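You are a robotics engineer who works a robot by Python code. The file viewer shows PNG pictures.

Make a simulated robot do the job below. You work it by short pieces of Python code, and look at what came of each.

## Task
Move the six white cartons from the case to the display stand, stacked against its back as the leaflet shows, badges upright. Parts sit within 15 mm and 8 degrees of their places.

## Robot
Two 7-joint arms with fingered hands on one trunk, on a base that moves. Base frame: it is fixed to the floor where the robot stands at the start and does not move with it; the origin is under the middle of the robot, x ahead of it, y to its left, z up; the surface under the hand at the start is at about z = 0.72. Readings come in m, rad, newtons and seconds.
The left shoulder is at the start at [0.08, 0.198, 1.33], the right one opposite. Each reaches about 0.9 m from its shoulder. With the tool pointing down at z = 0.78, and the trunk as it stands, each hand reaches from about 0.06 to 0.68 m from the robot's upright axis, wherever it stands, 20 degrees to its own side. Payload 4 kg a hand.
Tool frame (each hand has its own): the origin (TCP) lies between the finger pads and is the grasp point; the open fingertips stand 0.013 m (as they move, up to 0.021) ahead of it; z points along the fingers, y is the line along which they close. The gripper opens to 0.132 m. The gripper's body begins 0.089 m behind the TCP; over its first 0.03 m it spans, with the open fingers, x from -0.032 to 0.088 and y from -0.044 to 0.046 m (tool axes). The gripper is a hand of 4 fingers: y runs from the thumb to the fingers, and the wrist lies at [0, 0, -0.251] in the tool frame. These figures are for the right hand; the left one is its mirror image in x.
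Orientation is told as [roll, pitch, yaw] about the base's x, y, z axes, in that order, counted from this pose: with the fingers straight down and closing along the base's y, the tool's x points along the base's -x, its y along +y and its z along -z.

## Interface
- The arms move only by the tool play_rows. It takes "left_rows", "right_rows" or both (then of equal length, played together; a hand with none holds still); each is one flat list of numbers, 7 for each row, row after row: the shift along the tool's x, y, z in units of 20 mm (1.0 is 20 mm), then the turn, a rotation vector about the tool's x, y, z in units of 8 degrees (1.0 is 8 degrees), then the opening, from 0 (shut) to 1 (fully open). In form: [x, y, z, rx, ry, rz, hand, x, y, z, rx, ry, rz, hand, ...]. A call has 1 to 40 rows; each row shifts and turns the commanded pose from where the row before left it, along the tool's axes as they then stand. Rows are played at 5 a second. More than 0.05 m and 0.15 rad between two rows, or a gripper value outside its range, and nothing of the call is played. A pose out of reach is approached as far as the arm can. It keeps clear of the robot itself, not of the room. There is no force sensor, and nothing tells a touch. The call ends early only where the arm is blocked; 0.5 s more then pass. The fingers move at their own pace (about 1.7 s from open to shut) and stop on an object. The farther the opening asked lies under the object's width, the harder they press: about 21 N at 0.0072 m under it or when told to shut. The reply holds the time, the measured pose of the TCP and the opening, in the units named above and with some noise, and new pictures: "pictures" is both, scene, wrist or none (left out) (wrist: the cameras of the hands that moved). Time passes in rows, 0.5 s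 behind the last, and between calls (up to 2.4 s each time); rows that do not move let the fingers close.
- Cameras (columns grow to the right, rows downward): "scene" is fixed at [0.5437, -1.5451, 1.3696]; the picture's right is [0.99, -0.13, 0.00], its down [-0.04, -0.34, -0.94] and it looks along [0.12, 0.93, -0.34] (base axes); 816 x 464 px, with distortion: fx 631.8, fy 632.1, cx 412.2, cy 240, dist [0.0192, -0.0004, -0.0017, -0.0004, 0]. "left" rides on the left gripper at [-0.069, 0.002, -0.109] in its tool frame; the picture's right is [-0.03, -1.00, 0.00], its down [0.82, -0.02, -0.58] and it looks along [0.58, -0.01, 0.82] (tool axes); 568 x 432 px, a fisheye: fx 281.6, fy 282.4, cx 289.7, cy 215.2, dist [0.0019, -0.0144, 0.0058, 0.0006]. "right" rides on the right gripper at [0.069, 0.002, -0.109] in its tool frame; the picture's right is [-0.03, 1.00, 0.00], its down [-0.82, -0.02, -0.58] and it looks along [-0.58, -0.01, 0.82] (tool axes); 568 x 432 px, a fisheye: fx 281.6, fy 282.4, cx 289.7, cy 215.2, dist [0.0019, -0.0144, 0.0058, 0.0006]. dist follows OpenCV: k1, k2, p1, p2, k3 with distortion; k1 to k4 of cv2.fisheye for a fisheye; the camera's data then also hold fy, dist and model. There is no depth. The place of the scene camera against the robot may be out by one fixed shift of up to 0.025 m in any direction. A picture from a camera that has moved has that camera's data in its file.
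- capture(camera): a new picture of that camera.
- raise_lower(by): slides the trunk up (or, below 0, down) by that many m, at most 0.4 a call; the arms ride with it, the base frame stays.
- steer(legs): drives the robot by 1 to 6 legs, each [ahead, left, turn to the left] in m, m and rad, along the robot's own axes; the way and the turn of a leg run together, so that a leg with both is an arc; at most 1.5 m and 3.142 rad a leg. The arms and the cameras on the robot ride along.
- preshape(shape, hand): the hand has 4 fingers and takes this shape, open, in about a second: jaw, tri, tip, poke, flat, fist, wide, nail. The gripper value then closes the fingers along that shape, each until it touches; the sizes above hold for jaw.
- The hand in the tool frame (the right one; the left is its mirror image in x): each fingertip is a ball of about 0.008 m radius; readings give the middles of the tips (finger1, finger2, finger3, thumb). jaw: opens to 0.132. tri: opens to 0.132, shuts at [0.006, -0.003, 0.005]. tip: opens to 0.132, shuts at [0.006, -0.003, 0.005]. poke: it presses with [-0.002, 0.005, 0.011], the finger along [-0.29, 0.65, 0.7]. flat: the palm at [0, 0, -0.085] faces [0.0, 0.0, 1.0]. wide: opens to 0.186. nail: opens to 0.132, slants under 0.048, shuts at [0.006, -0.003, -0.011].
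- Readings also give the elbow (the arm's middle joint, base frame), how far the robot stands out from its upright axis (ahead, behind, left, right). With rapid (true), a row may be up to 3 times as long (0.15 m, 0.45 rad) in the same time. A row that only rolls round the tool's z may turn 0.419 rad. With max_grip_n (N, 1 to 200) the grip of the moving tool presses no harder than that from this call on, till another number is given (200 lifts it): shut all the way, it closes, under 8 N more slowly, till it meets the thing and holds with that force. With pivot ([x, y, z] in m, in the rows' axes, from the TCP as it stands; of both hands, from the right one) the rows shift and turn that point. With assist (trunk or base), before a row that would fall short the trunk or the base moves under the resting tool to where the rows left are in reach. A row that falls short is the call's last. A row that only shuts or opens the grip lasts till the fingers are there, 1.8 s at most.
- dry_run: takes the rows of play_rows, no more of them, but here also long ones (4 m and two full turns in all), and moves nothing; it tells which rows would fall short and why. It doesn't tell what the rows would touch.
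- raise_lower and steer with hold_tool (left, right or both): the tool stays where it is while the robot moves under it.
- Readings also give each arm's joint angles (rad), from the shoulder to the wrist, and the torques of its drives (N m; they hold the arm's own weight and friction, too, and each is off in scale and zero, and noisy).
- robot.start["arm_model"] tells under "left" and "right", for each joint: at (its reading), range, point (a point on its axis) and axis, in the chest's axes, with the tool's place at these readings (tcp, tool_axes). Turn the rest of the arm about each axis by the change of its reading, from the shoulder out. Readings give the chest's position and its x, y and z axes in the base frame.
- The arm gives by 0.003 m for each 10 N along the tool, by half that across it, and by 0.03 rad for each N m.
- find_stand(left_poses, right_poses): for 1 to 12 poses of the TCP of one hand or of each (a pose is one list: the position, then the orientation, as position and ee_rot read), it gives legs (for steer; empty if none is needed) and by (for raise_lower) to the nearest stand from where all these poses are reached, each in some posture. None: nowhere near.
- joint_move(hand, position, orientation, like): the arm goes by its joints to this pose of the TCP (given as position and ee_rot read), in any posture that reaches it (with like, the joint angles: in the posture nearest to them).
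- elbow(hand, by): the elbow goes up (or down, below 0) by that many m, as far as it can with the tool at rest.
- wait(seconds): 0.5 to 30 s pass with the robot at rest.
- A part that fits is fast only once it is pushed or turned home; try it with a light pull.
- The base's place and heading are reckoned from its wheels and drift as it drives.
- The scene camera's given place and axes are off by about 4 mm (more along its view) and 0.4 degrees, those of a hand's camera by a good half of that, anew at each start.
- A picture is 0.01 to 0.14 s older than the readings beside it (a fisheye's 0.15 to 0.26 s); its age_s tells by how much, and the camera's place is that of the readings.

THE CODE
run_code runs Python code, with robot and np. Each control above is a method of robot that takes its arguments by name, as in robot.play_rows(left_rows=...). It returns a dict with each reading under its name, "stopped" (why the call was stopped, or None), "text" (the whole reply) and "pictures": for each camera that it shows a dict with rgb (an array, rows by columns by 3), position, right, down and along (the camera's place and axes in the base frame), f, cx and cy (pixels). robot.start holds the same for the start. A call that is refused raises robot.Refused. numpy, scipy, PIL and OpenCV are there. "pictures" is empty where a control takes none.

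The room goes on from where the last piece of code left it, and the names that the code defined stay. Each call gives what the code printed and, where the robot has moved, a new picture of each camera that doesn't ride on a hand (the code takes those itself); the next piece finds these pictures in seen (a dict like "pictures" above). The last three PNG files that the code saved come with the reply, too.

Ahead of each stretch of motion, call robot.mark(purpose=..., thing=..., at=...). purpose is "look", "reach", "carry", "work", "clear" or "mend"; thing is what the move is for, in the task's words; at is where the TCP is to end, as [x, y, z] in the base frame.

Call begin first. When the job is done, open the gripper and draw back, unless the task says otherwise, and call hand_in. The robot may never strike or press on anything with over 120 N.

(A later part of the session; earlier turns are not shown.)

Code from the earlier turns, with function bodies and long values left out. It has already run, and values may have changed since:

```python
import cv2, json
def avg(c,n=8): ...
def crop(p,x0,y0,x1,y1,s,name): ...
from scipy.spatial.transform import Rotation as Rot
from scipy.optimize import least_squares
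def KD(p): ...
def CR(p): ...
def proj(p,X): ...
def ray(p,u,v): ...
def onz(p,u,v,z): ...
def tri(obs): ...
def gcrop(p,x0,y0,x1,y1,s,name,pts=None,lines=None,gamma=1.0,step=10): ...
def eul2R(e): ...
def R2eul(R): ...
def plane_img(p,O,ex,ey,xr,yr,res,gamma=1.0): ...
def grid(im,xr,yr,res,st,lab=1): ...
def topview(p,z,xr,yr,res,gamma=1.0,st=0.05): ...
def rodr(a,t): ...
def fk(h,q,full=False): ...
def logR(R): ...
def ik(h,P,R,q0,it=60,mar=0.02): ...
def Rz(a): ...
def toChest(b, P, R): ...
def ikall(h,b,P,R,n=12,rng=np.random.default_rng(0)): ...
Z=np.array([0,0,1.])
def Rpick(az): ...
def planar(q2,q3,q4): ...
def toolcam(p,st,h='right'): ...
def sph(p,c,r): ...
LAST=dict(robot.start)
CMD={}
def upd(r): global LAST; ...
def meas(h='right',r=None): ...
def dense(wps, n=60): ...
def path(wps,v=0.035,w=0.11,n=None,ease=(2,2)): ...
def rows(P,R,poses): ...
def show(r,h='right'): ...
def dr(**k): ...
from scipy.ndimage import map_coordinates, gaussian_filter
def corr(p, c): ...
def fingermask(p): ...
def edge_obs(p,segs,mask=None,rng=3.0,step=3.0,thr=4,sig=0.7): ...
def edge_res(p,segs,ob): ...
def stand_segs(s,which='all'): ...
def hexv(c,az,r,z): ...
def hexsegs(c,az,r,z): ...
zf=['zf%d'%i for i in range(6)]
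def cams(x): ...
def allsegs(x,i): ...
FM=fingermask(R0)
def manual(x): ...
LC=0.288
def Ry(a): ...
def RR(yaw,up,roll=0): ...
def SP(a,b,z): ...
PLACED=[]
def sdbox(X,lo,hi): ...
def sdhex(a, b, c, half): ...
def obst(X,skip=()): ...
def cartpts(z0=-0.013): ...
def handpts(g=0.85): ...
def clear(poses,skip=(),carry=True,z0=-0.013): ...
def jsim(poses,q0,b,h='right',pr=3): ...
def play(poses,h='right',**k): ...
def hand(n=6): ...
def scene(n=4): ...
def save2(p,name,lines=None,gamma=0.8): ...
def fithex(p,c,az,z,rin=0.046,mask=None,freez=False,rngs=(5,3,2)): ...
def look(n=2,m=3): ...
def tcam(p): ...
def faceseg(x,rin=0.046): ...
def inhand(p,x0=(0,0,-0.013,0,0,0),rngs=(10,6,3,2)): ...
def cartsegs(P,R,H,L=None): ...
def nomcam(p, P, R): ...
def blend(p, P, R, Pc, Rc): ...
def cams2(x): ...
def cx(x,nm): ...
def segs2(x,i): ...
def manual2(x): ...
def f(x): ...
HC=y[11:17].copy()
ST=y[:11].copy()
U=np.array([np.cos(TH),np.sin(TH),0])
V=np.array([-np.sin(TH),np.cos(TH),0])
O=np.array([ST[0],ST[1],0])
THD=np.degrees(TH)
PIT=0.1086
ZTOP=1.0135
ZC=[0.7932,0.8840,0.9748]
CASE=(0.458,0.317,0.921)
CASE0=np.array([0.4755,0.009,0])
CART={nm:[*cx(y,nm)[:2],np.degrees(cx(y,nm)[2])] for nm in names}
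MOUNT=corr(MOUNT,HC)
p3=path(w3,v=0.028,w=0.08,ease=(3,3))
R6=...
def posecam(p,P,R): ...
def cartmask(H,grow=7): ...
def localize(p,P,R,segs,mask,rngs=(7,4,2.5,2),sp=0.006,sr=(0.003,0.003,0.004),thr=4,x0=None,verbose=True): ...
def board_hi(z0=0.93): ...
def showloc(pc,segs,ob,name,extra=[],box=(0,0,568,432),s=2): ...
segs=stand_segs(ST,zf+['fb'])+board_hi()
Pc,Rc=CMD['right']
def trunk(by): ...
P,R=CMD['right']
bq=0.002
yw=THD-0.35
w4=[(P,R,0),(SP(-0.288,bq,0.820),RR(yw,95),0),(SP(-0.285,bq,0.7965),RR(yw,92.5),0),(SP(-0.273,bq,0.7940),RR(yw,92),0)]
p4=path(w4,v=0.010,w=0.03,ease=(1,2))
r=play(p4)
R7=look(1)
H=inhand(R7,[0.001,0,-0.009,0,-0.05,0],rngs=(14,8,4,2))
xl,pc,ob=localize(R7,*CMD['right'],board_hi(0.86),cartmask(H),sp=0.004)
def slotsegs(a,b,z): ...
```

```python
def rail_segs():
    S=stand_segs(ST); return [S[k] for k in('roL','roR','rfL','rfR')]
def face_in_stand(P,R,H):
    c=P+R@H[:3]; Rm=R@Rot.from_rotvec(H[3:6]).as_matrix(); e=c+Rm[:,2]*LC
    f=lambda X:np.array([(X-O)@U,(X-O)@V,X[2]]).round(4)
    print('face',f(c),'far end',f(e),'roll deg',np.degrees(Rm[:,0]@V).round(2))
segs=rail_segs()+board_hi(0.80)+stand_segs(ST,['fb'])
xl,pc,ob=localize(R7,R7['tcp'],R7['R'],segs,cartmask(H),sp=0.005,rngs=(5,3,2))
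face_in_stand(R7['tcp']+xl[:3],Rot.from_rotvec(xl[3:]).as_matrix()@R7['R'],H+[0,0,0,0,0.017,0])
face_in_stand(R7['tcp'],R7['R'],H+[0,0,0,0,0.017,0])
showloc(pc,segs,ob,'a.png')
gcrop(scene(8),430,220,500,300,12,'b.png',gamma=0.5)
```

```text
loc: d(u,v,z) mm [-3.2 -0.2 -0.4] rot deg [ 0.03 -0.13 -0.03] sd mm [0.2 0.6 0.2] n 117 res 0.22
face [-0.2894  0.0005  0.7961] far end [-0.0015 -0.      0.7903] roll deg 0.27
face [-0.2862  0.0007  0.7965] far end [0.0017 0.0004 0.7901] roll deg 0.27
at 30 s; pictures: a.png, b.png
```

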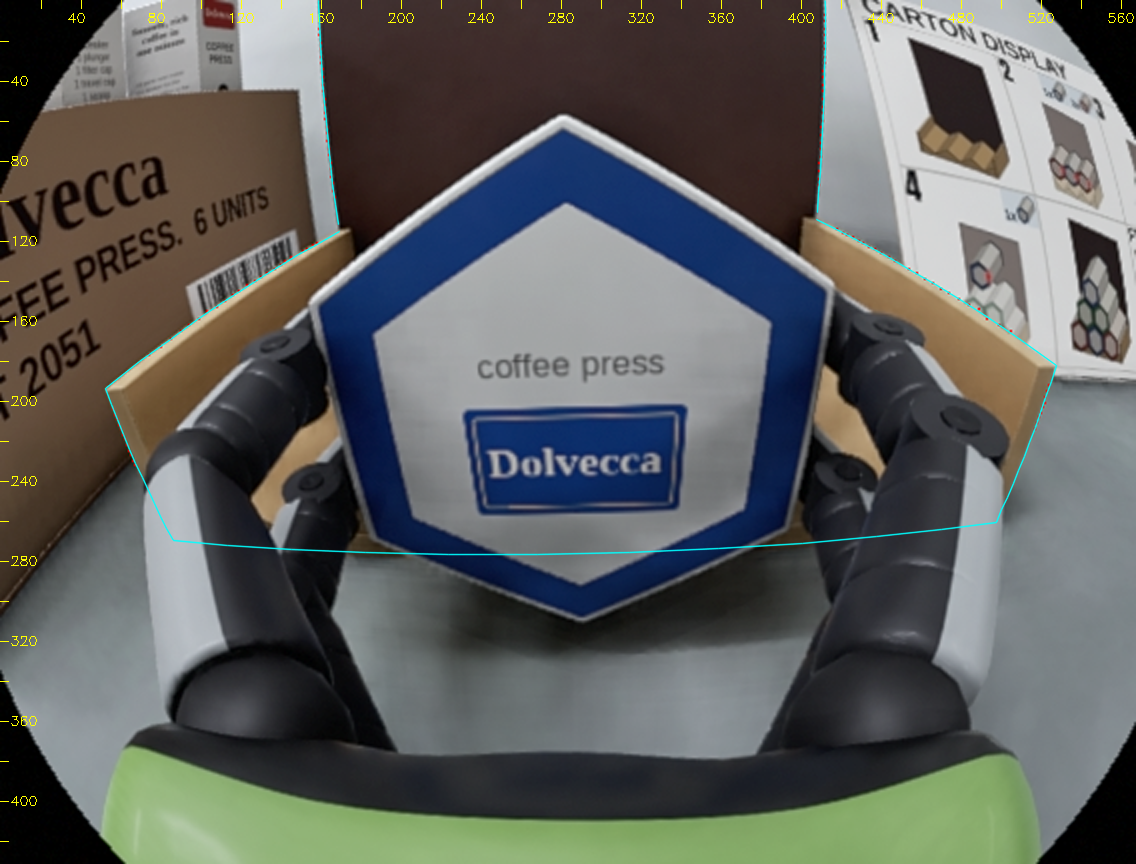

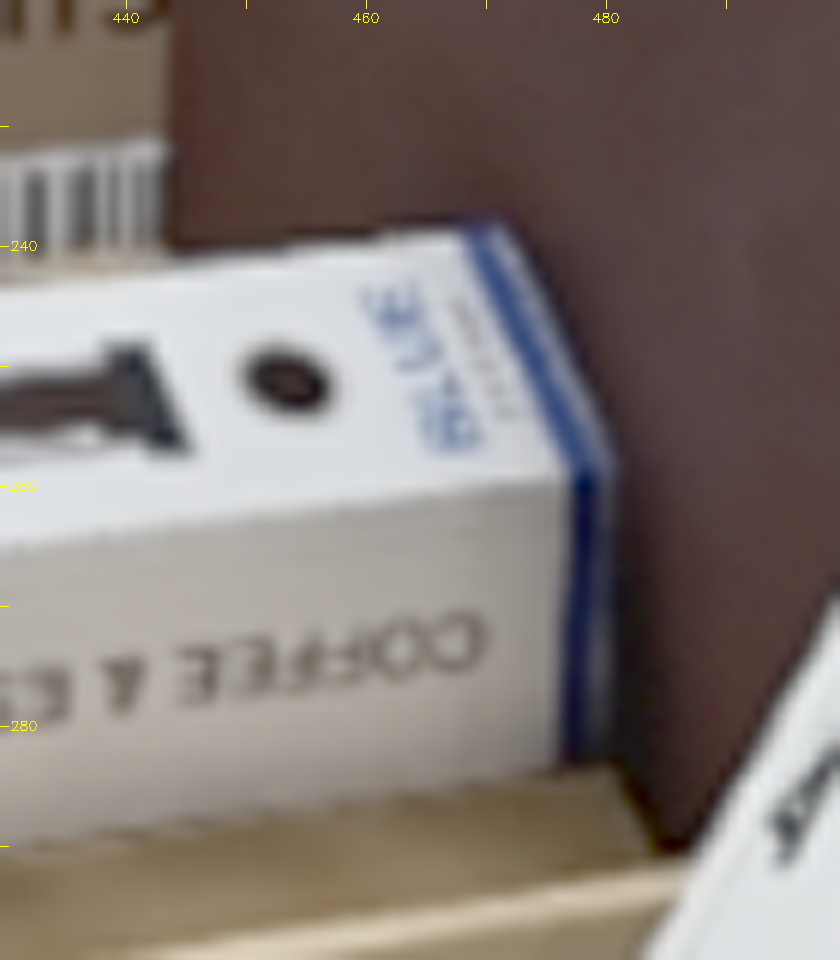

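```python
def onx(u,v,x0):
    d=ray(MOUNT,u,v); return MOUNT['position']+d*(x0-MOUNT['position'][0])/d[0]
for x0 in (0.027,0.029): print('PIP',onx(480.5,208,x0),'DIP',onx(443,163.5,x0),'DIP-',onx(137,171,x0))
print('far DIP',onx(423,237,-0.009),onx(155.5,240,-0.009))
q=tcam(R7); 
gcrop(q,390,130,530,380,4,'a.png',lines=sum([cartsegs(np.zeros(3),np.eye(3),np.array([0,0,z,0,0,0]))[:6] for z in(-0.02,-0.03,-0.04)],[]),gamma=0.5)
def shoulder(b): return np.array(b[:2])+(Rz(b[2])@np.array([0.0785,-0.1978,0]))[:2]
LEGS=np.array([[0.397,0.358],[0.359,0.44]])
def legclear(b):
    Y=(np.c_[LEGS-np.array(b[:2]),[0,0]]@Rz(b[2]))[:,:2]; q=abs(Y)-np.array([0.275,0.24])+0.1
    return (np.linalg.norm(np.maximum(q,0),axis=1)+np.minimum(q.max(1),0)-0.1-0.03).min()
for nm in ['R1','R2','G1','G2','B2']:
    for b in [(0.2,0.05,0),(0.25,0.03,0),(0.15,0.05,np.radians(22)),(0.15,0.05,np.radians(35)),(0.18,0.05,np.radians(13)),(0.1,0.07,0),(0.05,0.1,0)]:
        s=shoulder(b); dd=np.array(CART[nm][:2])-s; print(nm,np.round(b,2),s.round(3),'d %.3f'%np.linalg.norm(dd),'yaw %.0f'%np.degrees(np.arctan2(dd[1],dd[0])),'leg %.3f'%legclear(b))
```

```text
PIP [ 0.027   0.0611 -0.0448] DIP [ 0.027   0.0628 -0.0135] DIP- [ 0.027  -0.0587 -0.0138]
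PIP [ 0.029   0.0584 -0.0477] DIP [ 0.029   0.0599 -0.0179] DIP- [ 0.029  -0.0557 -0.0182]
far DIP [-0.009   0.062  -0.0151] [-0.009  -0.0615 -0.0133]
R1 [0.2  0.05 0.  ] [ 0.278 -0.148] d 0.634 yaw 30 leg 0.039
R1 [0.25 0.03 0.  ] [ 0.328 -0.168] d 0.602 yaw 34 leg 0.058
R1 [0.15 0.05 0.38] [ 0.297 -0.104] d 0.597 yaw 27 leg 0.048
R1 [0.15 0.05 0.61] [ 0.328 -0.067] d 0.553 yaw 25 leg 0.074
R1 [0.18 0.05 0.23] [ 0.301 -0.125] d 0.603 yaw 29 leg 0.024
R1 [0.1  0.07 0.  ] [ 0.178 -0.128] d 0.714 yaw 24 leg 0.062
R1 [0.05 0.1  0.  ] [ 0.128 -0.098] d 0.749 yaw 21 leg 0.079
R2 [0.2  0.05 0.  ] [ 0.278 -0.148] d 0.688 yaw 42 leg 0.039
R2 [0.25 0.03 0.  ] [ 0.328 -0.168] d 0.666 yaw 46 leg 0.058
R2 [0.15 0.05 0.38] [ 0.297 -0.104] d 0.646 yaw 40 leg 0.048
R2 [0.15 0.05 0.61] [ 0.328 -0.067] d 0.598 yaw 40 leg 0.074
R2 [0.18 0.05 0.23] [ 0.301 -0.125] d 0.656 yaw 42 leg 0.024
R2 [0.1  0.07 0.  ] [ 0.178 -0.128] d 0.753 yaw 36 leg 0.062
R2 [0.05 0.1  0.  ] [ 0.128 -0.098] d 0.778 yaw 32 leg 0.079
G1 [0.2  0.05 0.  ] [ 0.278 -0.148] d 0.494 yaw 35 leg 0.039
G1 [0.25 0.03 0.  ] [ 0.328 -0.168] d 0.466 yaw 40 leg 0.058
G1 [0.15 0.05 0.38] [ 0.297 -0.104] d 0.454 yaw 32 leg 0.048
G1 [0.15 0.05 0.61] [ 0.328 -0.067] d 0.409 yaw 30 leg 0.074
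G1 [0.18 0.05 0.23] [ 0.301 -0.125] d 0.462 yaw 34 leg 0.024
G1 [0.1  0.07 0.  ] [ 0.178 -0.128] d 0.569 yaw 27 leg 0.062
G1 [0.05 0.1  0.  ] [ 0.128 -0.098] d 0.602 yaw 23 leg 0.079
G2 [0.2  0.05 0.  ] [ 0.278 -0.148] d 0.462 yaw 61 leg 0.039
G2 [0.25 0.03 0.  ] [ 0.328 -0.168] d 0.458 yaw 67 leg 0.058
G2 [0.15 0.05 0.38] [ 0.297 -0.104] d 0.415 yaw 60 leg 0.048
G2 [0.15 0.05 0.61] [ 0.328 -0.067] d 0.368 yaw 61 leg 0.074
G2 [0.18 0.05 0.23] [ 0.301 -0.125] d 0.432 yaw 62 leg 0.024
G2 [0.1  0.07 0.  ] [ 0.178 -0.128] d 0.504 yaw 49 leg 0.062
G2 [0.05 0.1  0.  ] [ 0.128 -0.098] d 0.517 yaw 43 leg 0.079
B2 [0.2  0.05 0.  ] [ 0.278 -0.148] d 0.576 yaw 50 leg 0.039
B2 [0.25 0.03 0.  ] [ 0.328 -0.168] d 0.561 yaw 55 leg 0.058
B2 [0.15 0.05 0.38] [ 0.297 -0.104] d 0.531 yaw 49 leg 0.048
B2 [0.15 0.05 0.61] [ 0.328 -0.067] d 0.482 yaw 48 leg 0.074
B2 [0.18 0.05 0.23] [ 0.301 -0.125] d 0.544 yaw 50 leg 0.024
B2 [0.1  0.07 0.  ] [ 0.178 -0.128] d 0.631 yaw 42 leg 0.062
B2 [0.05 0.1  0.  ] [ 0.128 -0.098] d 0.651 yaw 37 leg 0.079
at 30 s; pictures: a.png
```

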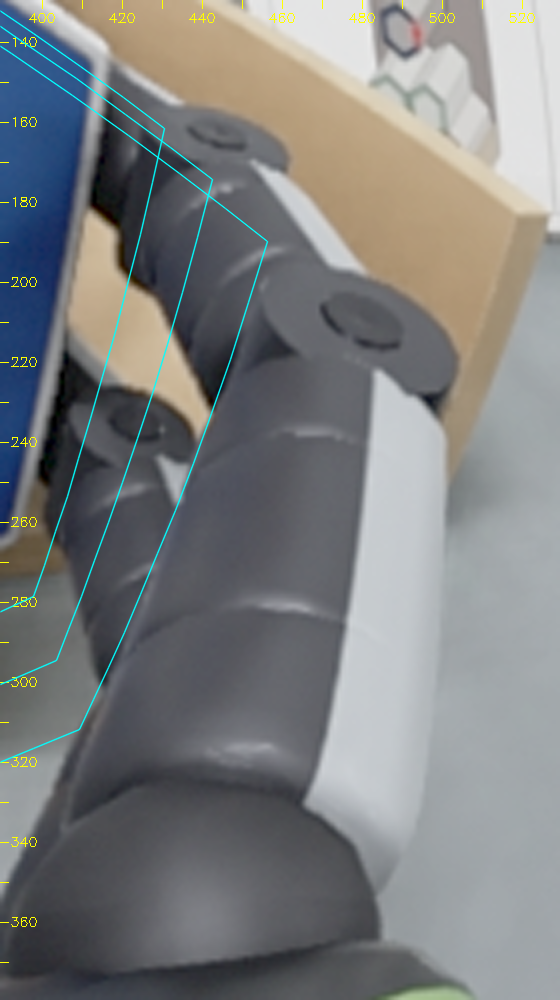

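```python
def fixobst():
    pass
import inspect
def obst(X,skip=()):
    D={}; Y=np.stack([(X-CASE0)@U,(X-CASE0)@V,X[:,2]],1); a,b,h=CASE
    D['case']=np.min([sdbox(Y,np.array(l),np.array(u)) for l,u in [((0,0,0.7),(0.005,b,h)),((a-0.005,0,0.7),(a,b,h)),((0,0,0.7),(a,0.005,h)),((0,b-0.005,0.7),(a,b,h))]],0)
    for k,(x,y,az) in CART.items():
        if k in skip: continue
        Y=(X-[x,y,ZTOP-LC/2])@Rz(np.radians(az)); D[k]=sdhex(Y[:,0],Y[:,1],Y[:,2],LC/2)
    Y=np.stack([(X-O)@U,(X-O)@V,X[:,2]],1)
    D['board']=sdbox(Y,np.array([0,-0.174,0.7]),np.array([0.012,0.174,1.138]))
    D['rails']=np.minimum(sdbox(Y,np.array([-0.25,0.163,0.7]),np.array([0,0.174,0.795])),sdbox(Y,np.array([-0.25,-0.174,0.7]),np.array([0,-0.163,0.795])))
    zz=ST[3]-ST[9]+abs((Y[:,1]+PIT/2)%PIT-PIT/2)*np.tan(np.pi/6)
    D['bed']=np.maximum((Y[:,2]-zz)*0.866,np.maximum(-0.25-Y[:,0],abs(Y[:,1])-0.17))
    D['table']=sdbox(Y,np.array([-0.40,-0.7,0.69]),np.array([0.3,0.64,0.722]))
    D['leaflet']=sdbox(Y,np.array([-0.11,-0.65,0.7]),np.array([0.15,-0.19,1.0]))
    for i,(a,b,z) in enumerate(PLACED): D['p%d'%i]=sdhex(Y[:,2]-z,Y[:,1]-b,Y[:,0]-(a-LC/2),LC/2)
    return D
PLACED=[(0,0,ZC[0])]
P,R=CMD['right']
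rel=[(P-0.002*Z,R,0.0),(P-0.003*Z,R,0.95),(P-0.003*Z,R,0.95)]
P1=rel[-1][0]
w5=[(P1,R,0.95),(SP(-0.315,0.002,0.800),RR(THD,89),0.95),(SP(-0.345,0.0,0.87),RR(22,72),0.95),(np.array([0.545,-0.225,0.98]),RR(36,38,-25),0.95),(np.array([0.56,-0.21,1.08]),Rpick(np.radians(101.5)),0.95)]
p5=path(w5,v=0.035,w=0.12,ease=(3,2)); print(len(p5),clear(p5,carry=False))
qs=jsim(p5,LAST['right_joint angles'],(0.002,0.001,0,1.334),pr=2); print(dr(right_rows=rows(P,R,rel+p5)))
HD=np.radians(30)
def standfor(nm,d,yaw):
    s=np.array(CART[nm][:2])-d*np.array([np.cos(np.radians(yaw)),np.sin(np.radians(yaw))]); return np.r_[s-shoulder((0,0,HD)),HD]
bR1=standfor('R1',0.585,29); print(bR1,legclear(bR1))
Rg=Rpick(np.radians(CART['R1'][2])); Pg=np.r_[CART['R1'][:2],ZTOP-0.022]
_=jsim([(Pg+[0,0,z],Rg,0) for z in np.r_[0.08,0,np.arange(0.04,0.33,0.04),0.31]],qs[-1],(*bR1,1.334),pr=1)
```

```text
22 {'h:bed': (0.0146, 0), 'h:table': (0.0399, 0), 'h:p0': (0.0237, 1)}
0 [ 0.594 -0.229  0.792] [ 0.31  0.12 -0.07  0.85  2.68 -0.99 -0.76] dq0.07 
2 [ 0.554 -0.238  0.805] [ 0.41 -0.13  0.04  1.14  2.34 -0.89 -0.49] dq0.24 
4 [ 0.534 -0.245  0.854] [ 0.53 -0.37  0.3   1.45  1.66 -0.99  0.25] dq0.34 
6 [ 0.533 -0.244  0.897] [ 0.54 -0.41  0.49  1.57  1.39 -1.28  0.64] dq0.15 
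8 [ 0.536 -0.238  0.928] [ 0.49 -0.39  0.61  1.62  1.28 -1.54  0.81] dq0.13 
10 [ 0.541 -0.231  0.954] [ 0.42 -0.33  0.72  1.61  1.23 -1.79  0.93] dq0.13 
12 [ 0.545 -0.225  0.982] [ 0.33 -0.25  0.84  1.53  1.24 -2.1   1.06] dq0.16 
14 [ 0.549 -0.22   1.01 ] [ 0.25 -0.14  0.98  1.37  1.32 -2.42  1.19] dq0.16 
16 [ 0.553 -0.216  1.036] [ 0.17 -0.05  1.13  1.14  1.43 -2.7   1.28] dq0.14 
18 [ 0.557 -0.213  1.059] [ 0.1   0.04  1.33  0.79  1.44 -2.86  1.24] dq0.20 
20 [ 0.559 -0.21   1.077] [ 0.04  0.15  1.47  0.45  1.32 -2.86  1.09] dq0.13 
21 [ 0.56 -0.21  1.08] [ 0.03  0.17  1.48  0.4   1.3  -2.86  1.07] dq0.05 
ok
[0.1514 0.013  0.5236] 0.08328782753212749
0 [0.83  0.165 1.072] [ 0.02  0.8   0.65  0.54  1.09 -2.63  0.87] dq0.83 
1 [0.83  0.165 0.992] [ 0.02  0.75  0.42  0.71  0.93 -2.43  0.71] dq0.23 
2 [0.83  0.165 1.032] [ 0.02  0.77  0.52  0.66  1.03 -2.55  0.81] dq0.13 
3 [0.83  0.165 1.072] [ 0.02  0.8   0.62  0.58  1.12 -2.67  0.9 ] dq0.11 
4 [0.83  0.165 1.112] [ 0.02  0.86  0.7   0.47  1.2  -2.75  0.98] dq0.11 
5 [0.83  0.165 1.152] [ 0.02  0.94  0.77  0.34  1.25 -2.81  1.03] dq0.13 
6 [0.83  0.165 1.192] [ 0.02  1.06  0.78  0.22  1.29 -2.85  1.07] dq0.12 
7 [0.83  0.165 1.232] [ 0.02  1.2   0.75  0.1   1.3  -2.86  1.08] dq0.15 
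8 [0.83  0.165 1.272] [ 0.02  1.39  0.64  0.03  1.3  -2.86  1.08] dq0.19 ERR 0.001
9 [0.83  0.165 1.312] [ 0.02  1.64  0.38  0.03  1.3  -2.86  1.08] dq0.25 ERR 0.004
10 [0.83  0.165 1.302] [ 0.02  1.58  0.45  0.03  1.3  -2.86  1.08] dq0.06 ERR 0.004
at 30 s; pictures: scene
```

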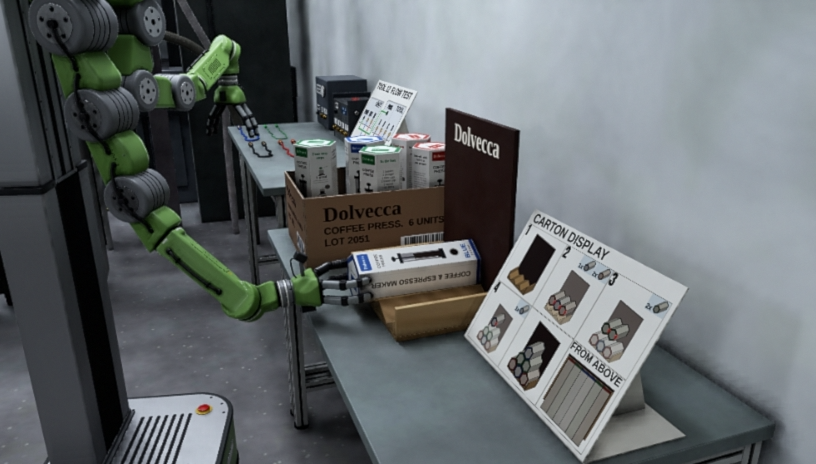

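```python
robot.mark(purpose='clear',thing='blue carton in the middle groove',at=list(SP(-0.315,0.002,0.80)))
w5=[(P1,R,0.95),(SP(-0.315,0.002,0.800),RR(THD,89),0.95),(SP(-0.345,0.0,0.865),RR(22,72),0.95),(np.array([0.545,-0.225,0.94]),RR(36,38,-25),0.95),(np.array([0.56,-0.21,1.0]),Rpick(np.radians(101.5)),0.95)]
p5=path(w5,v=0.035,w=0.12,ease=(3,2)); d=dr(right_rows=rows(P,R,rel+p5)); print(len(p5),clear(p5,carry=False),d)
if d=='ok':
    r=play(rel+p5)
    bR1=standfor('R1',0.59,29)
    robot.mark(purpose='reach',thing='red carton (near row, back of the case)',at=list(Pg))
    trunk(0.09)
    R8=look(1); p=corr(R8,HC); save2(p,'a.png',slotsegs(0,0,ZC[0]))
    gcrop(scene(),300,190,530,350,5,'b.png',lines=slotsegs(0,0,ZC[0]),gamma=0.8)
```

```text
22 {'h:bed': (0.0146, 0), 'h:table': (0.04, 0), 'h:p0': (0.0237, 1)} ok
stopped None t 35.8 pos [0.5584, -0.2122, 1.0007] rot [-0.001, 0.003, -1.372] w 0.1251
  q [0.035, 0.119, 1.091, 0.846, 1.278, -2.838, 1.044] tq [-0.49, 14.08, 12.75, 6.96, 0.02, 0.26, -0.02]
  base [0.0015, 0.0004, -0.005] chest [0.0012, 0.0023, 1.3356] trunk [-0.741, 0.099]
  err [-0.0016 -0.0022  0.0007] [ 0.16  0.09 -0.11] tips [[0.0172, 0.0696, 0.0057], [-0.0181, 0.0705, 0.0062], [-0.0179, -0.0706, 0.0045], [0.0184, -0.0707, 0.0045]]
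stopped None t 37.4 pos [0.5596, -0.2116, 1.0901] rot [-0.001, 0.003, -1.372] w 0.1251
  q [0.035, 0.115, 1.114, 0.824, 1.262, -2.822, 1.03] tq [-0.77, 13.39, 13.26, 6.53, 0.18, 0.09, 0.07]
  base [0.0015, 0.0004, -0.005] chest [0.0024, 0.0018, 1.4222] trunk [-0.834, 0.006]
at 38 s; pictures: scene, a.png, b.png
```

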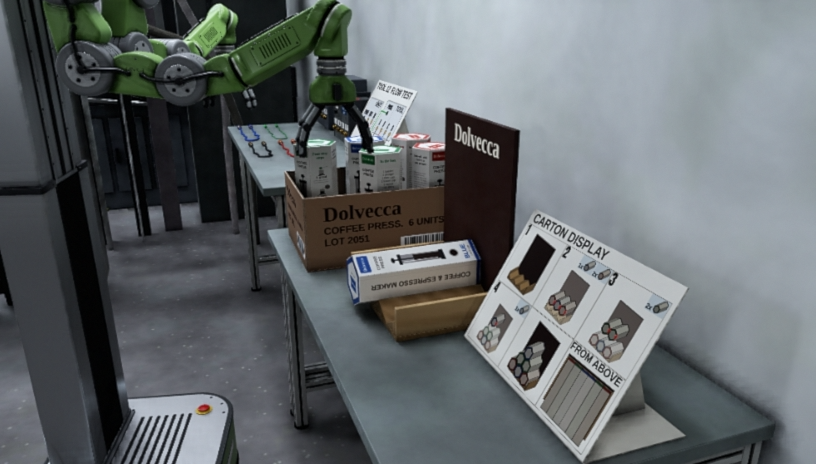

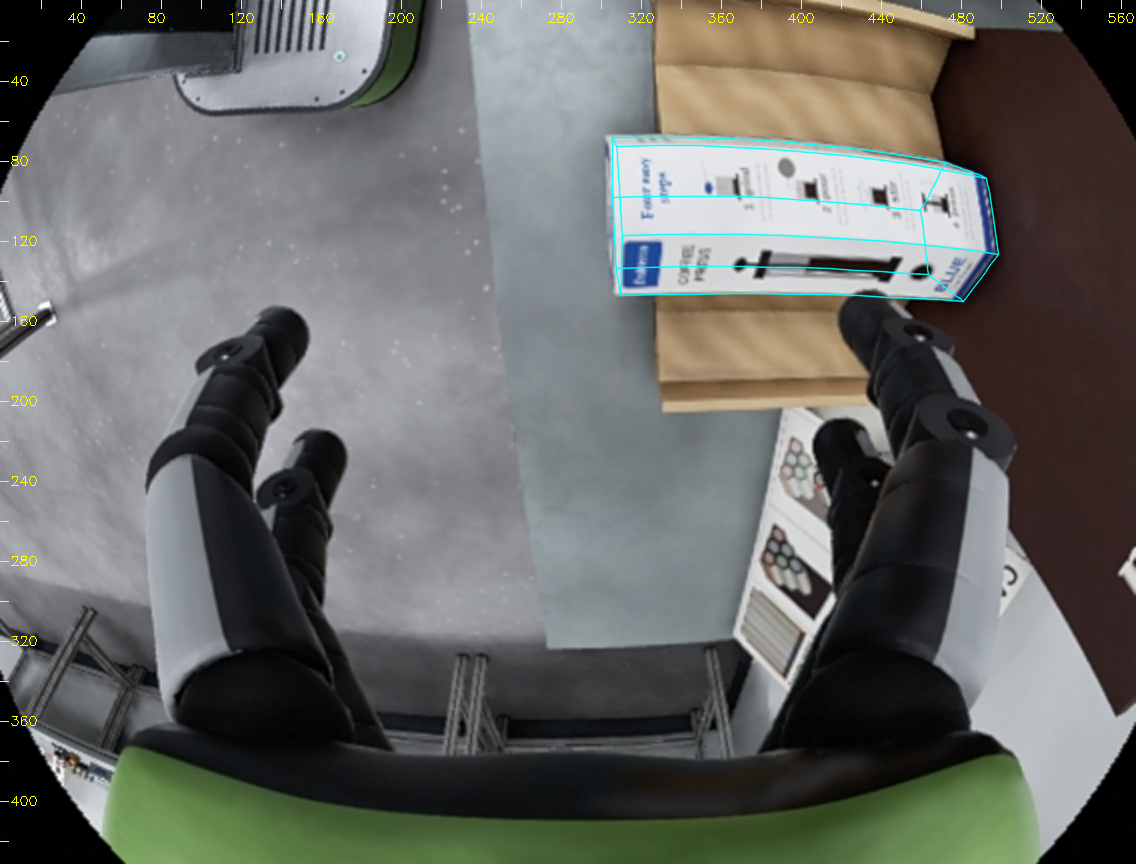

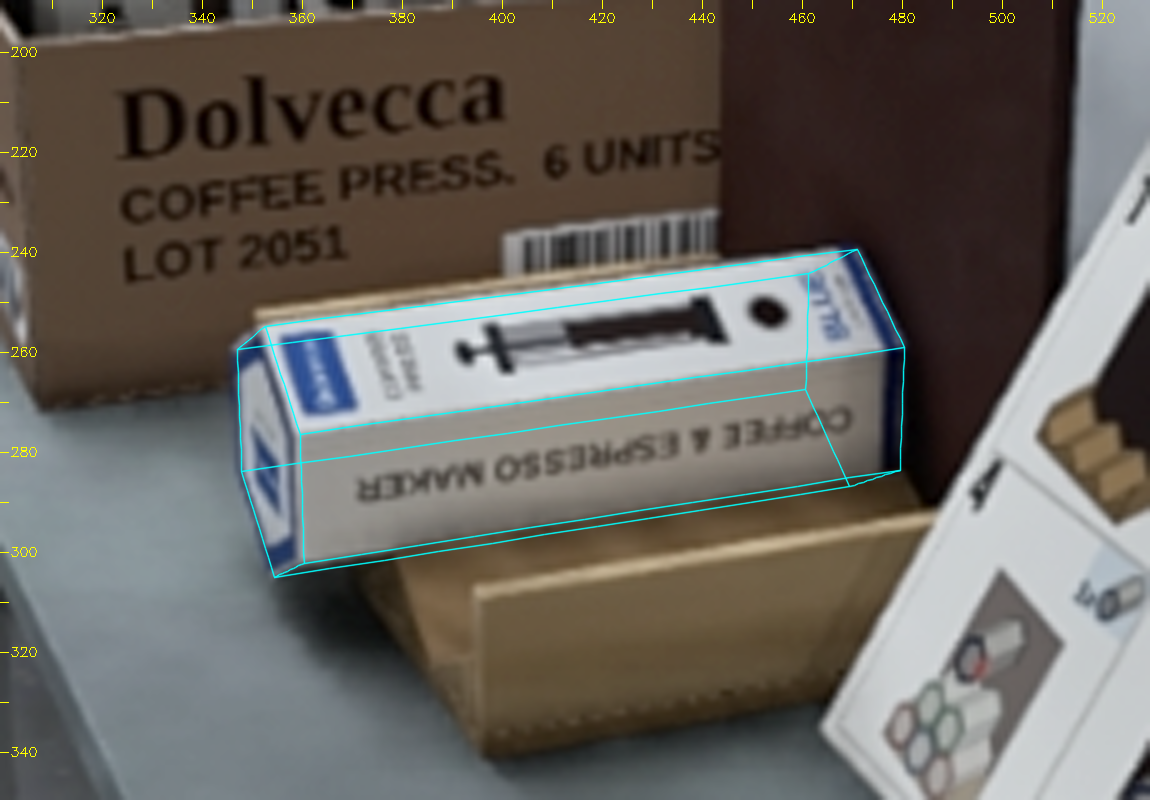

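```python
LC=0.2895
BASE=np.array([0.,0.,0.])   # my estimate of the true base pose
def legfor(b0,b1):
    d=Rz(b0[2]).T@np.r_[np.array(b1[:2])-b0[:2],0]; th=b1[2]-b0[2]
    if abs(th)<1e-6: return [float(d[0]),float(d[1]),0.]
    M=np.array([[np.sin(th),-(1-np.cos(th))],[1-np.cos(th),np.sin(th)]])/th; a=np.linalg.solve(M,d[:2]); return [float(a[0]),float(a[1]),float(th)]
def goto(b1):
    global BASE
    o0=np.array(LAST['robot x, y, heading']); leg=legfor(BASE,np.array(b1)); print('leg',np.round(leg,4))
    p0,R0_=meas()
    r=upd(robot.steer(legs=[leg])); o1=np.array(r['robot x, y, heading']); show(r)
    d=Rz(o0[2]).T@np.r_[o1[:2]-o0[:2],0]; nb=np.r_[BASE[:2]+(Rz(BASE[2])@d)[:2],BASE[2]+o1[2]-o0[2]]
    print('asked',np.round(b1,4),'odo',nb.round(4))
    Q=Rz(nb[2]-BASE[2])
    for h in CMD:
        P,R=CMD[h]; CMD[h]=(Q@(P-np.r_[BASE[:2],0])+np.r_[nb[:2],0],Q@R)
    BASE=nb; print('cmd',CMD['right'][0],'reading',meas()[0],np.degrees(logR(meas()[1]@CMD['right'][1].T)))
def applyloc(x,wz=0.0):
    # take over the planar part of a localisation
    global BASE
    P,R=CMD['right']; Q=Rz(x[5]); Pn=P+x[:3]*[1,1,wz]
    BASE=np.r_[(Q@(np.r_[BASE[:2],P[2]]-P)+Pn)[:2],BASE[2]+x[5]]; CMD['right']=(Pn,Q@R)
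goto(bR1)
R9=look(1)
def topsegs(nms): return sum([hexsegs(CART[n][:2],np.radians(CART[n][2]),0.046,ZTOP) for n in nms],[])
save2(posecam(R9,*CMD['right']),'a.png',topsegs(CART)+list(stand_segs(ST).values()))
```

```text
leg [ 0.1464 -0.0281  0.5236]
stopped None t 40.4 pos [0.7403, 0.1187, 1.0896] rot [-0.002, 0.002, -0.835] w 0.1251
  q [0.035, 0.113, 1.121, 0.82, 1.265, -2.824, 1.031] tq [-0.53, 13.34, 13.06, 7.12, 0.16, 0.09, 0.07]
  base [0.1492, 0.013, 0.544] chest [0.1542, 0.0165, 1.4208] trunk [-0.831, 0.009]
asked [0.147  0.0106 0.5236] odo [0.1476 0.0133 0.549 ]
cmd [0.7349 0.1264 1.09  ] reading [0.7403 0.1187 1.0896] [ 0.0069  0.1619 -0.7972]
at 41 s; pictures: scene, a.png
```

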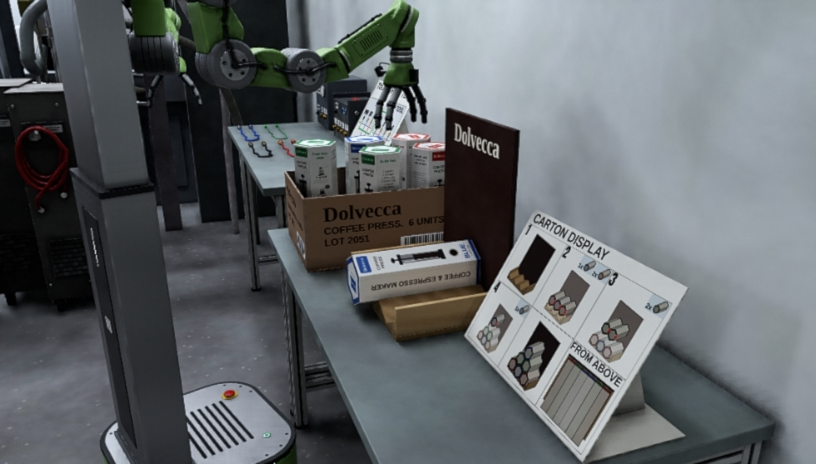

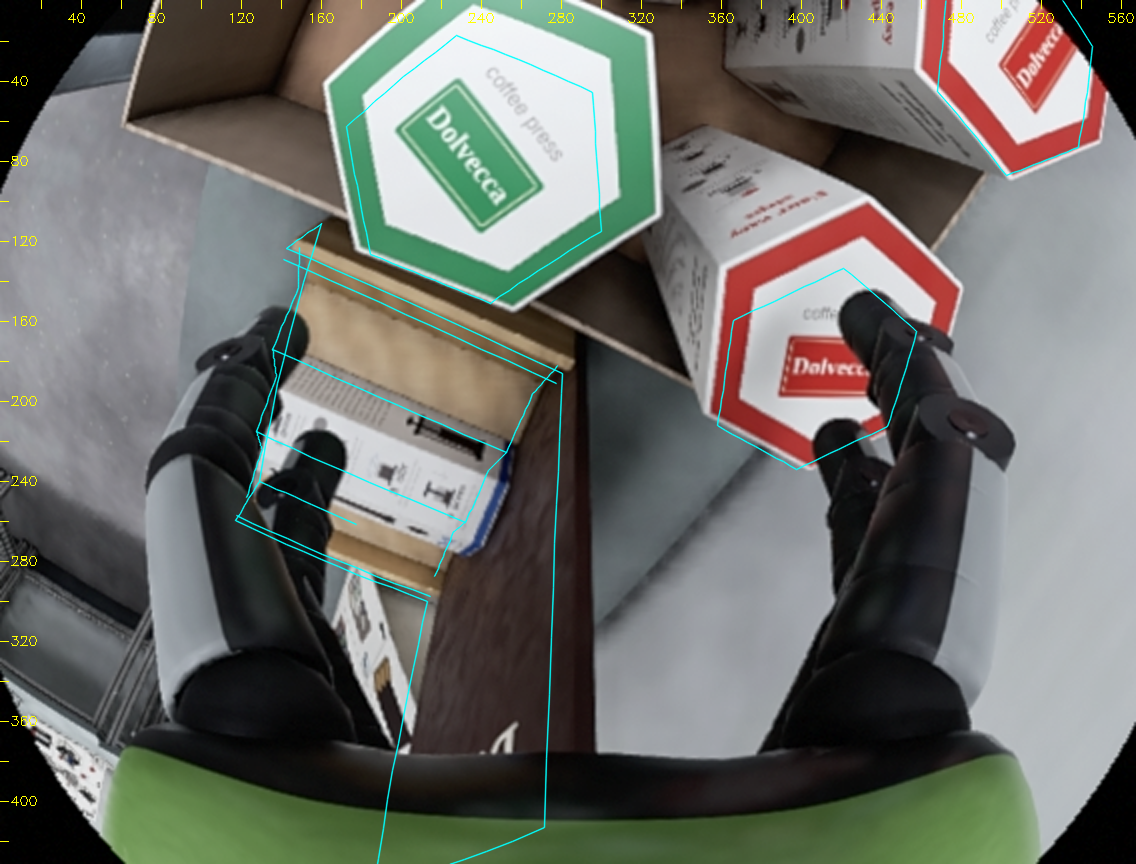

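```python
def coarse_tops(p,P,R,nms,rg=0.03):
    img=gaussian_filter(p['rgb'].astype(float).min(2),1.5)
    def ring(r): 
        return np.vstack([np.vstack([np.linspace(a,b,6)[:-1] for a,b in hexsegs(CART[n][:2],np.radians(CART[n][2]),r,ZTOP)]) for n in nms])
    A,B=ring(0.042),ring(0.051); best=(-1e9,None)
    for dx in np.arange(-rg,rg+1e-6,0.002):
        for dy in np.arange(-rg,rg+1e-6,0.002):
            pc=posecam(p,P+[dx,dy,0],R); a=proj(pc,A); b=proj(pc,B)
            ok=(np.minimum(a,b).min(1)>1)&(np.maximum(a[:,0],b[:,0])<566)&(np.maximum(a[:,1],b[:,1])<430)
            a=a[ok].round().astype(int); b=b[ok].round().astype(int); k=(FM[a[:,1],a[:,0]]==0)&(FM[b[:,1],b[:,0]]==0)
            s=(img[a[k,1],a[k,0]]-img[b[k,1],b[k,0]]).sum()
            if s>best[0]: best=(s,np.array([dx,dy,0,0,0,0]))
    return best[1]
def loctops(p,nms):
    P,R=CMD['right']; x0=coarse_tops(p,P,R,nms)
    xl,pc,ob=localize(p,P,R,topsegs(nms),FM,rngs=(5,3,2),sp=0.02,sr=(0.003,0.003,0.02),thr=12,x0=x0)
    showloc(pc,topsegs(CART),ob,'a.png',extra=stand_segs(ST,['roL','roR','bdL'])); return xl
xl=loctops(R9,['G1','R1','R2']); applyloc(xl); print(BASE,CMD['right'][0],R9['tcp'],np.degrees(logR(R9['R']@CMD['right'][1].T)))
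def goto(b1):
    global BASE
    leg=legfor(BASE,np.array(b1)); print('leg',np.round(leg,4))
    p0,A0=meas()
    r=upd(robot.steer(legs=[leg])); show(r); p1,A1=meas()
    dth=logR(A1@A0.T)[2]; P,R=CMD['right']
    oth=logR(R@A0.T)[2]          # heading of my world against the odometry
    Pn=P+Rz(oth)@((p1-p0)*[1,1,0]); Q=Rz(dth)
    BASE=np.r_[(Q@(np.r_[BASE[:2],P[2]]-P)+Pn)[:2],BASE[2]+dth]; CMD['right']=(Pn,Q@R)
    print('asked',np.round(b1,4),'reckoned',BASE.round(4),'cmd',Pn)
def play(poses,h='right',**k):
    P,R=CMD[h]; p0,A0=meas(h); T=R@A0.T; T=Rz(logR(T)[2]); P0=P
    for i in range(0,len(poses),40):
        ch=poses[i:i+40]
        r=upd(robot.play_rows(**{h+'_rows':rows(P,R,ch)},**k)); P,R=ch[-1][:2]; CMD[h]=(P,R)
        if r['stopped'] or any('short' in kk for kk in r): print(r['text']); break
    show(r,h); p,Rm=meas(h); print('  moved-asked',(T@(p-p0)-(P-P0)).round(4),np.degrees(logR(T@Rm@R.T)).round(2),'tips',r[h+'_fingertips'])
    return r
P,R=CMD['right']; Rg=Rpick(np.radians(CART['R1'][2])); Pg=np.r_[CART['R1'][:2],ZTOP-0.022]
w=[(P,R,0.95),(Pg+[-0.012,-0.006,0.072],Rg,1),(Pg+[0,0,0.045],Rg,1),(Pg+[0,0,0.016],Rg,1)]
p6=path(w,v=0.022,w=0.1,ease=(2,3)); print(len(p6),clear(p6,carry=False))
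lift=[(Pg,Rg,0),(Pg+[0,0,0.1],Rg,0),(Pg+[0,0,0.2],Rg,0),(Pg+[0,0,0.315],Rg,0)]
print(dr(right_rows=rows(P,R,p6+lift)),np.linalg.norm(Pg[:2]-shoulder(BASE)))
```

```text
loc: d(u,v,z) mm [ -0.3 -12.9   2.1] rot deg [ 0.04  0.35 -0.95] sd mm [0.2 0.1 0.1] n 235 res 0.12
[0.1484 0.0104 0.5325] [0.7374 0.1138 1.09  ] [0.7392 0.1169 1.0914] [0.085  0.0768 0.1486]
10 {'h:G1': (0.0133, 9), 'h:R1': (0.0291, 9)}
ok 0.587116893923362
at 41 s; pictures: scene, a.png
```

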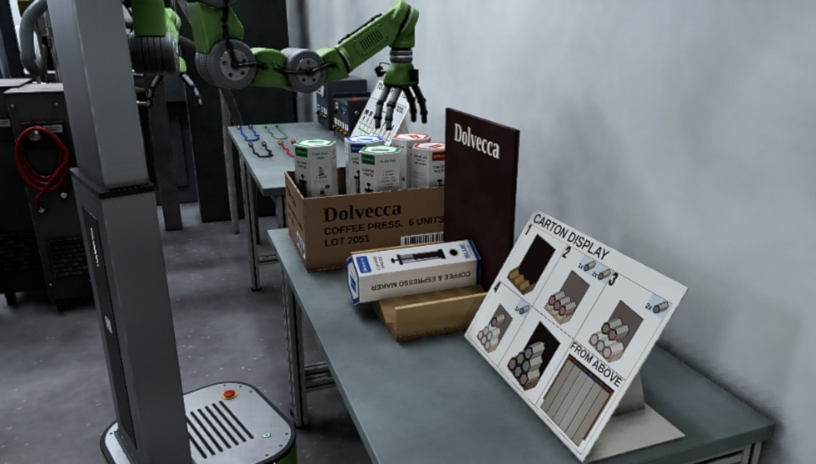

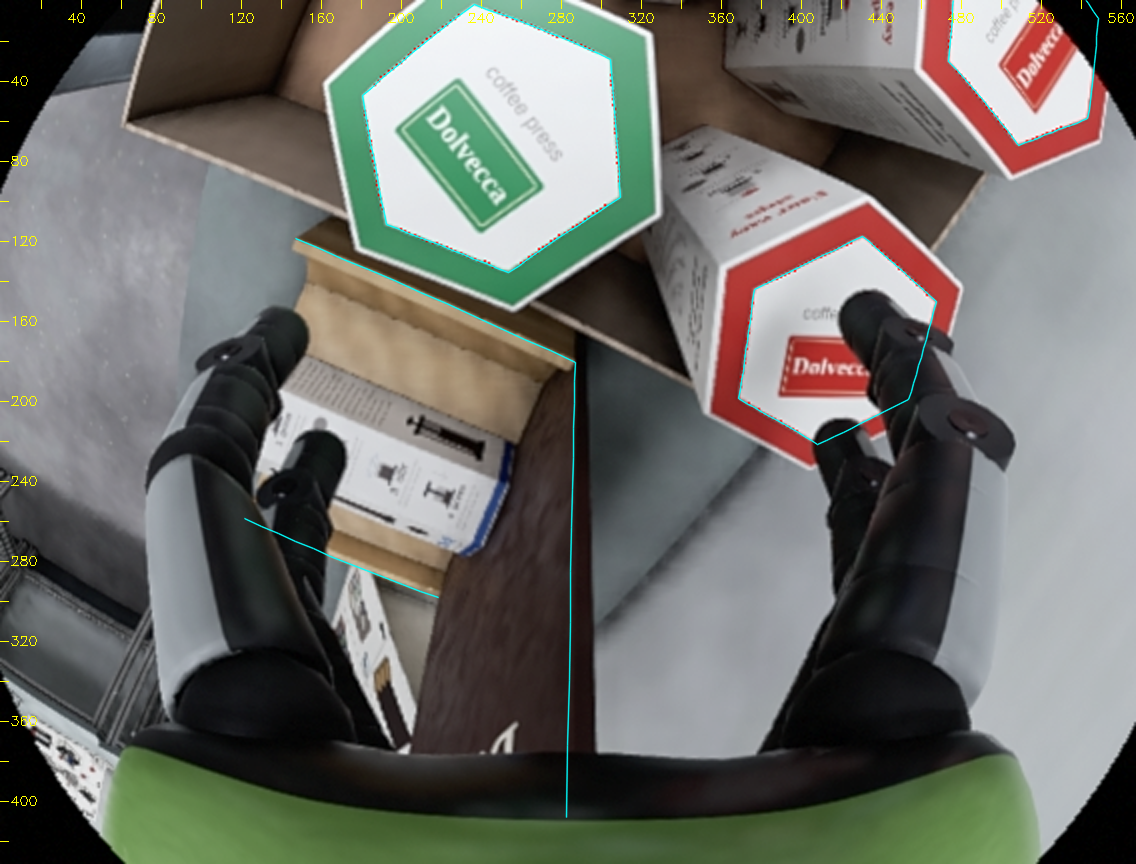

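```python
p6=[(a,b,min(g,0.97)) for a,b,g in p6]
r=play(p6); R10=look(1); H=inhand(R10,(0,0,-0.006,0,0,0),rngs=(12,8,4,2)); save2(tcam(R10),'a.png',faceseg(H))
```

```text
stopped None t 43.5 pos [0.8301, 0.1693, 1.0073] rot [0.002, 0.004, -0.843] w 0.1291
  q [0.033, 0.698, 0.38, 0.646, 0.742, -2.135, 0.517] tq [-0.7, 18.41, 13.43, 7.44, 0.13, 0.05, 0.03]
  base [0.1493, 0.0129, 0.544] chest [0.1529, 0.015, 1.4247] trunk [-0.831, 0.009]
  moved-asked [-0.0014  0.0014 -0.0016] [0.25 0.07 0.04] tips [[0.0185, 0.072, 0.0052], [-0.0183, 0.0723, 0.0057], [-0.0182, -0.0729, 0.0049], [0.0183, -0.0723, 0.0072]]
in hand: pos [-0.0019  0.0001 -0.0049] rot deg [ 0.11 -0.29  0.17] 150 0.04
at 44 s; pictures: scene, a.png
```

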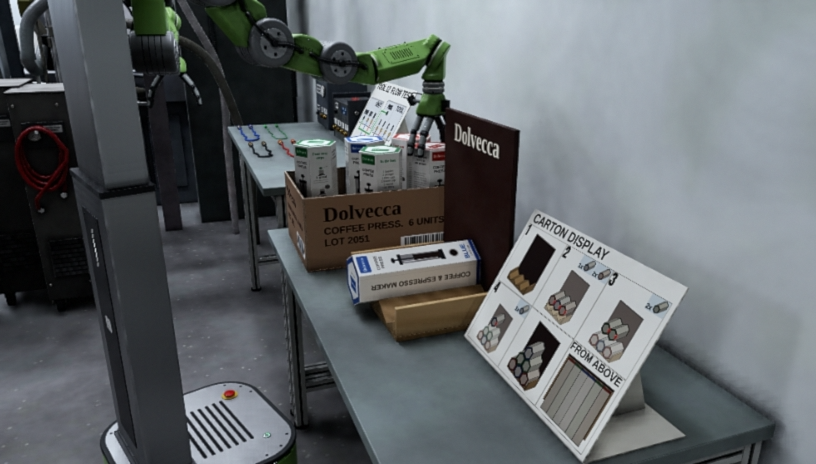

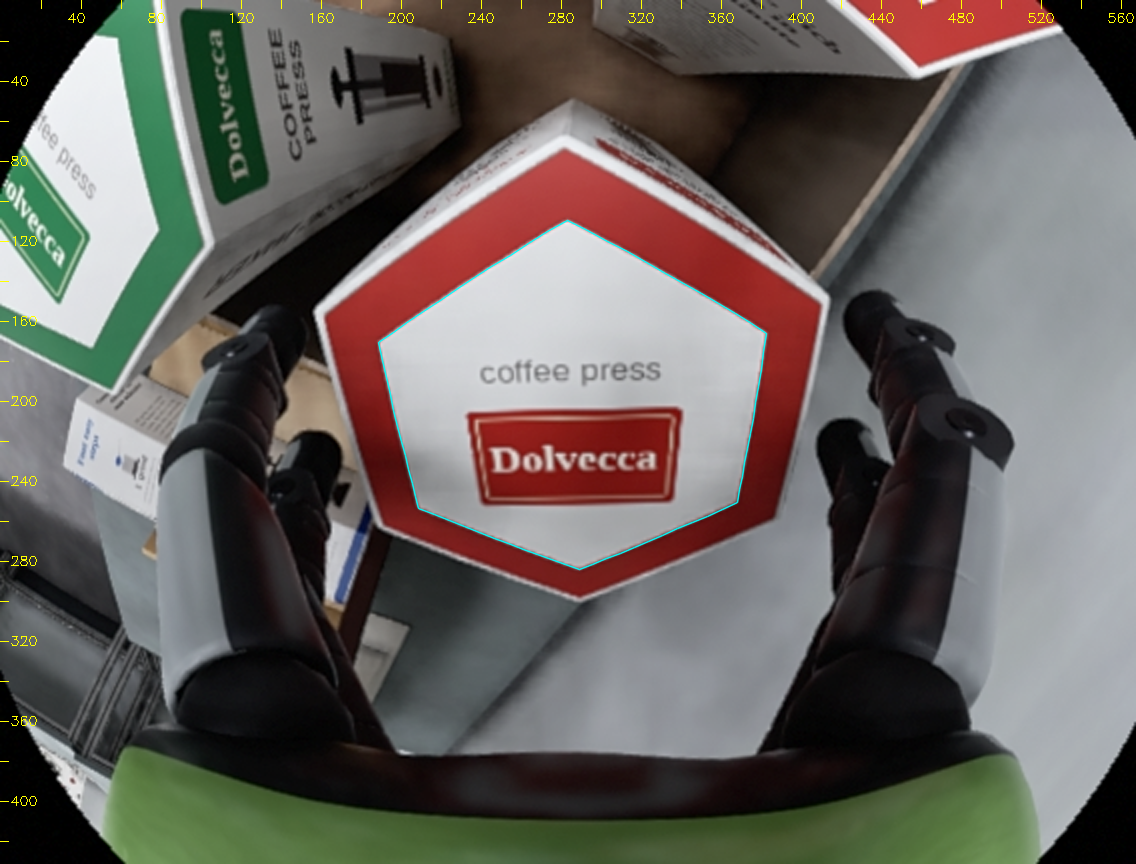

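```python
def grab(H,zface=-0.022,xo=-0.002,g=0.97):
    P,R=CMD['right']; Pg=P+R@np.array([H[0]-xo,H[1],H[2]-zface]); R2=R@Rz(H[5])
    r=play([(P*0.6+Pg*0.4,R2,g),(P*0.15+Pg*0.85,R2,g),(Pg,R2,g-0.02),(Pg,R2,0.0),(Pg,R2,0.0)])
    p=avg('right',4); H=inhand(p,(xo,0,zface,0,0,0),rngs=(8,4,2)); save2(tcam(p),'a.png',faceseg(H),gamma=0.6); return H
H=grab(H)
```

```text
stopped None t 46.6 pos [0.8318, 0.1691, 0.9893] rot [0.002, 0.004, -0.843] w 0.1012
  q [0.035, 0.714, 0.335, 0.635, 0.705, -2.07, 0.478] tq [-0.36, 18.75, 13.22, 7.44, 0.09, 0.15, -0.01]
  base [0.1493, 0.0129, 0.544] chest [0.1528, 0.0149, 1.4247] trunk [-0.831, 0.009]
  moved-asked [ 0.0018 -0.0002 -0.0009] [0.25 0.07 0.17] tips [[0.0177, 0.0562, 0.0048], [-0.0177, 0.0568, 0.0059], [-0.0187, -0.0585, 0.0059], [0.0184, -0.0578, 0.0056]]
in hand: pos [-0.0017 -0.0005 -0.0202] rot deg [ 0.08 -1.36  0.04] 150 0.1
at 47 s; pictures: scene, a.png
```

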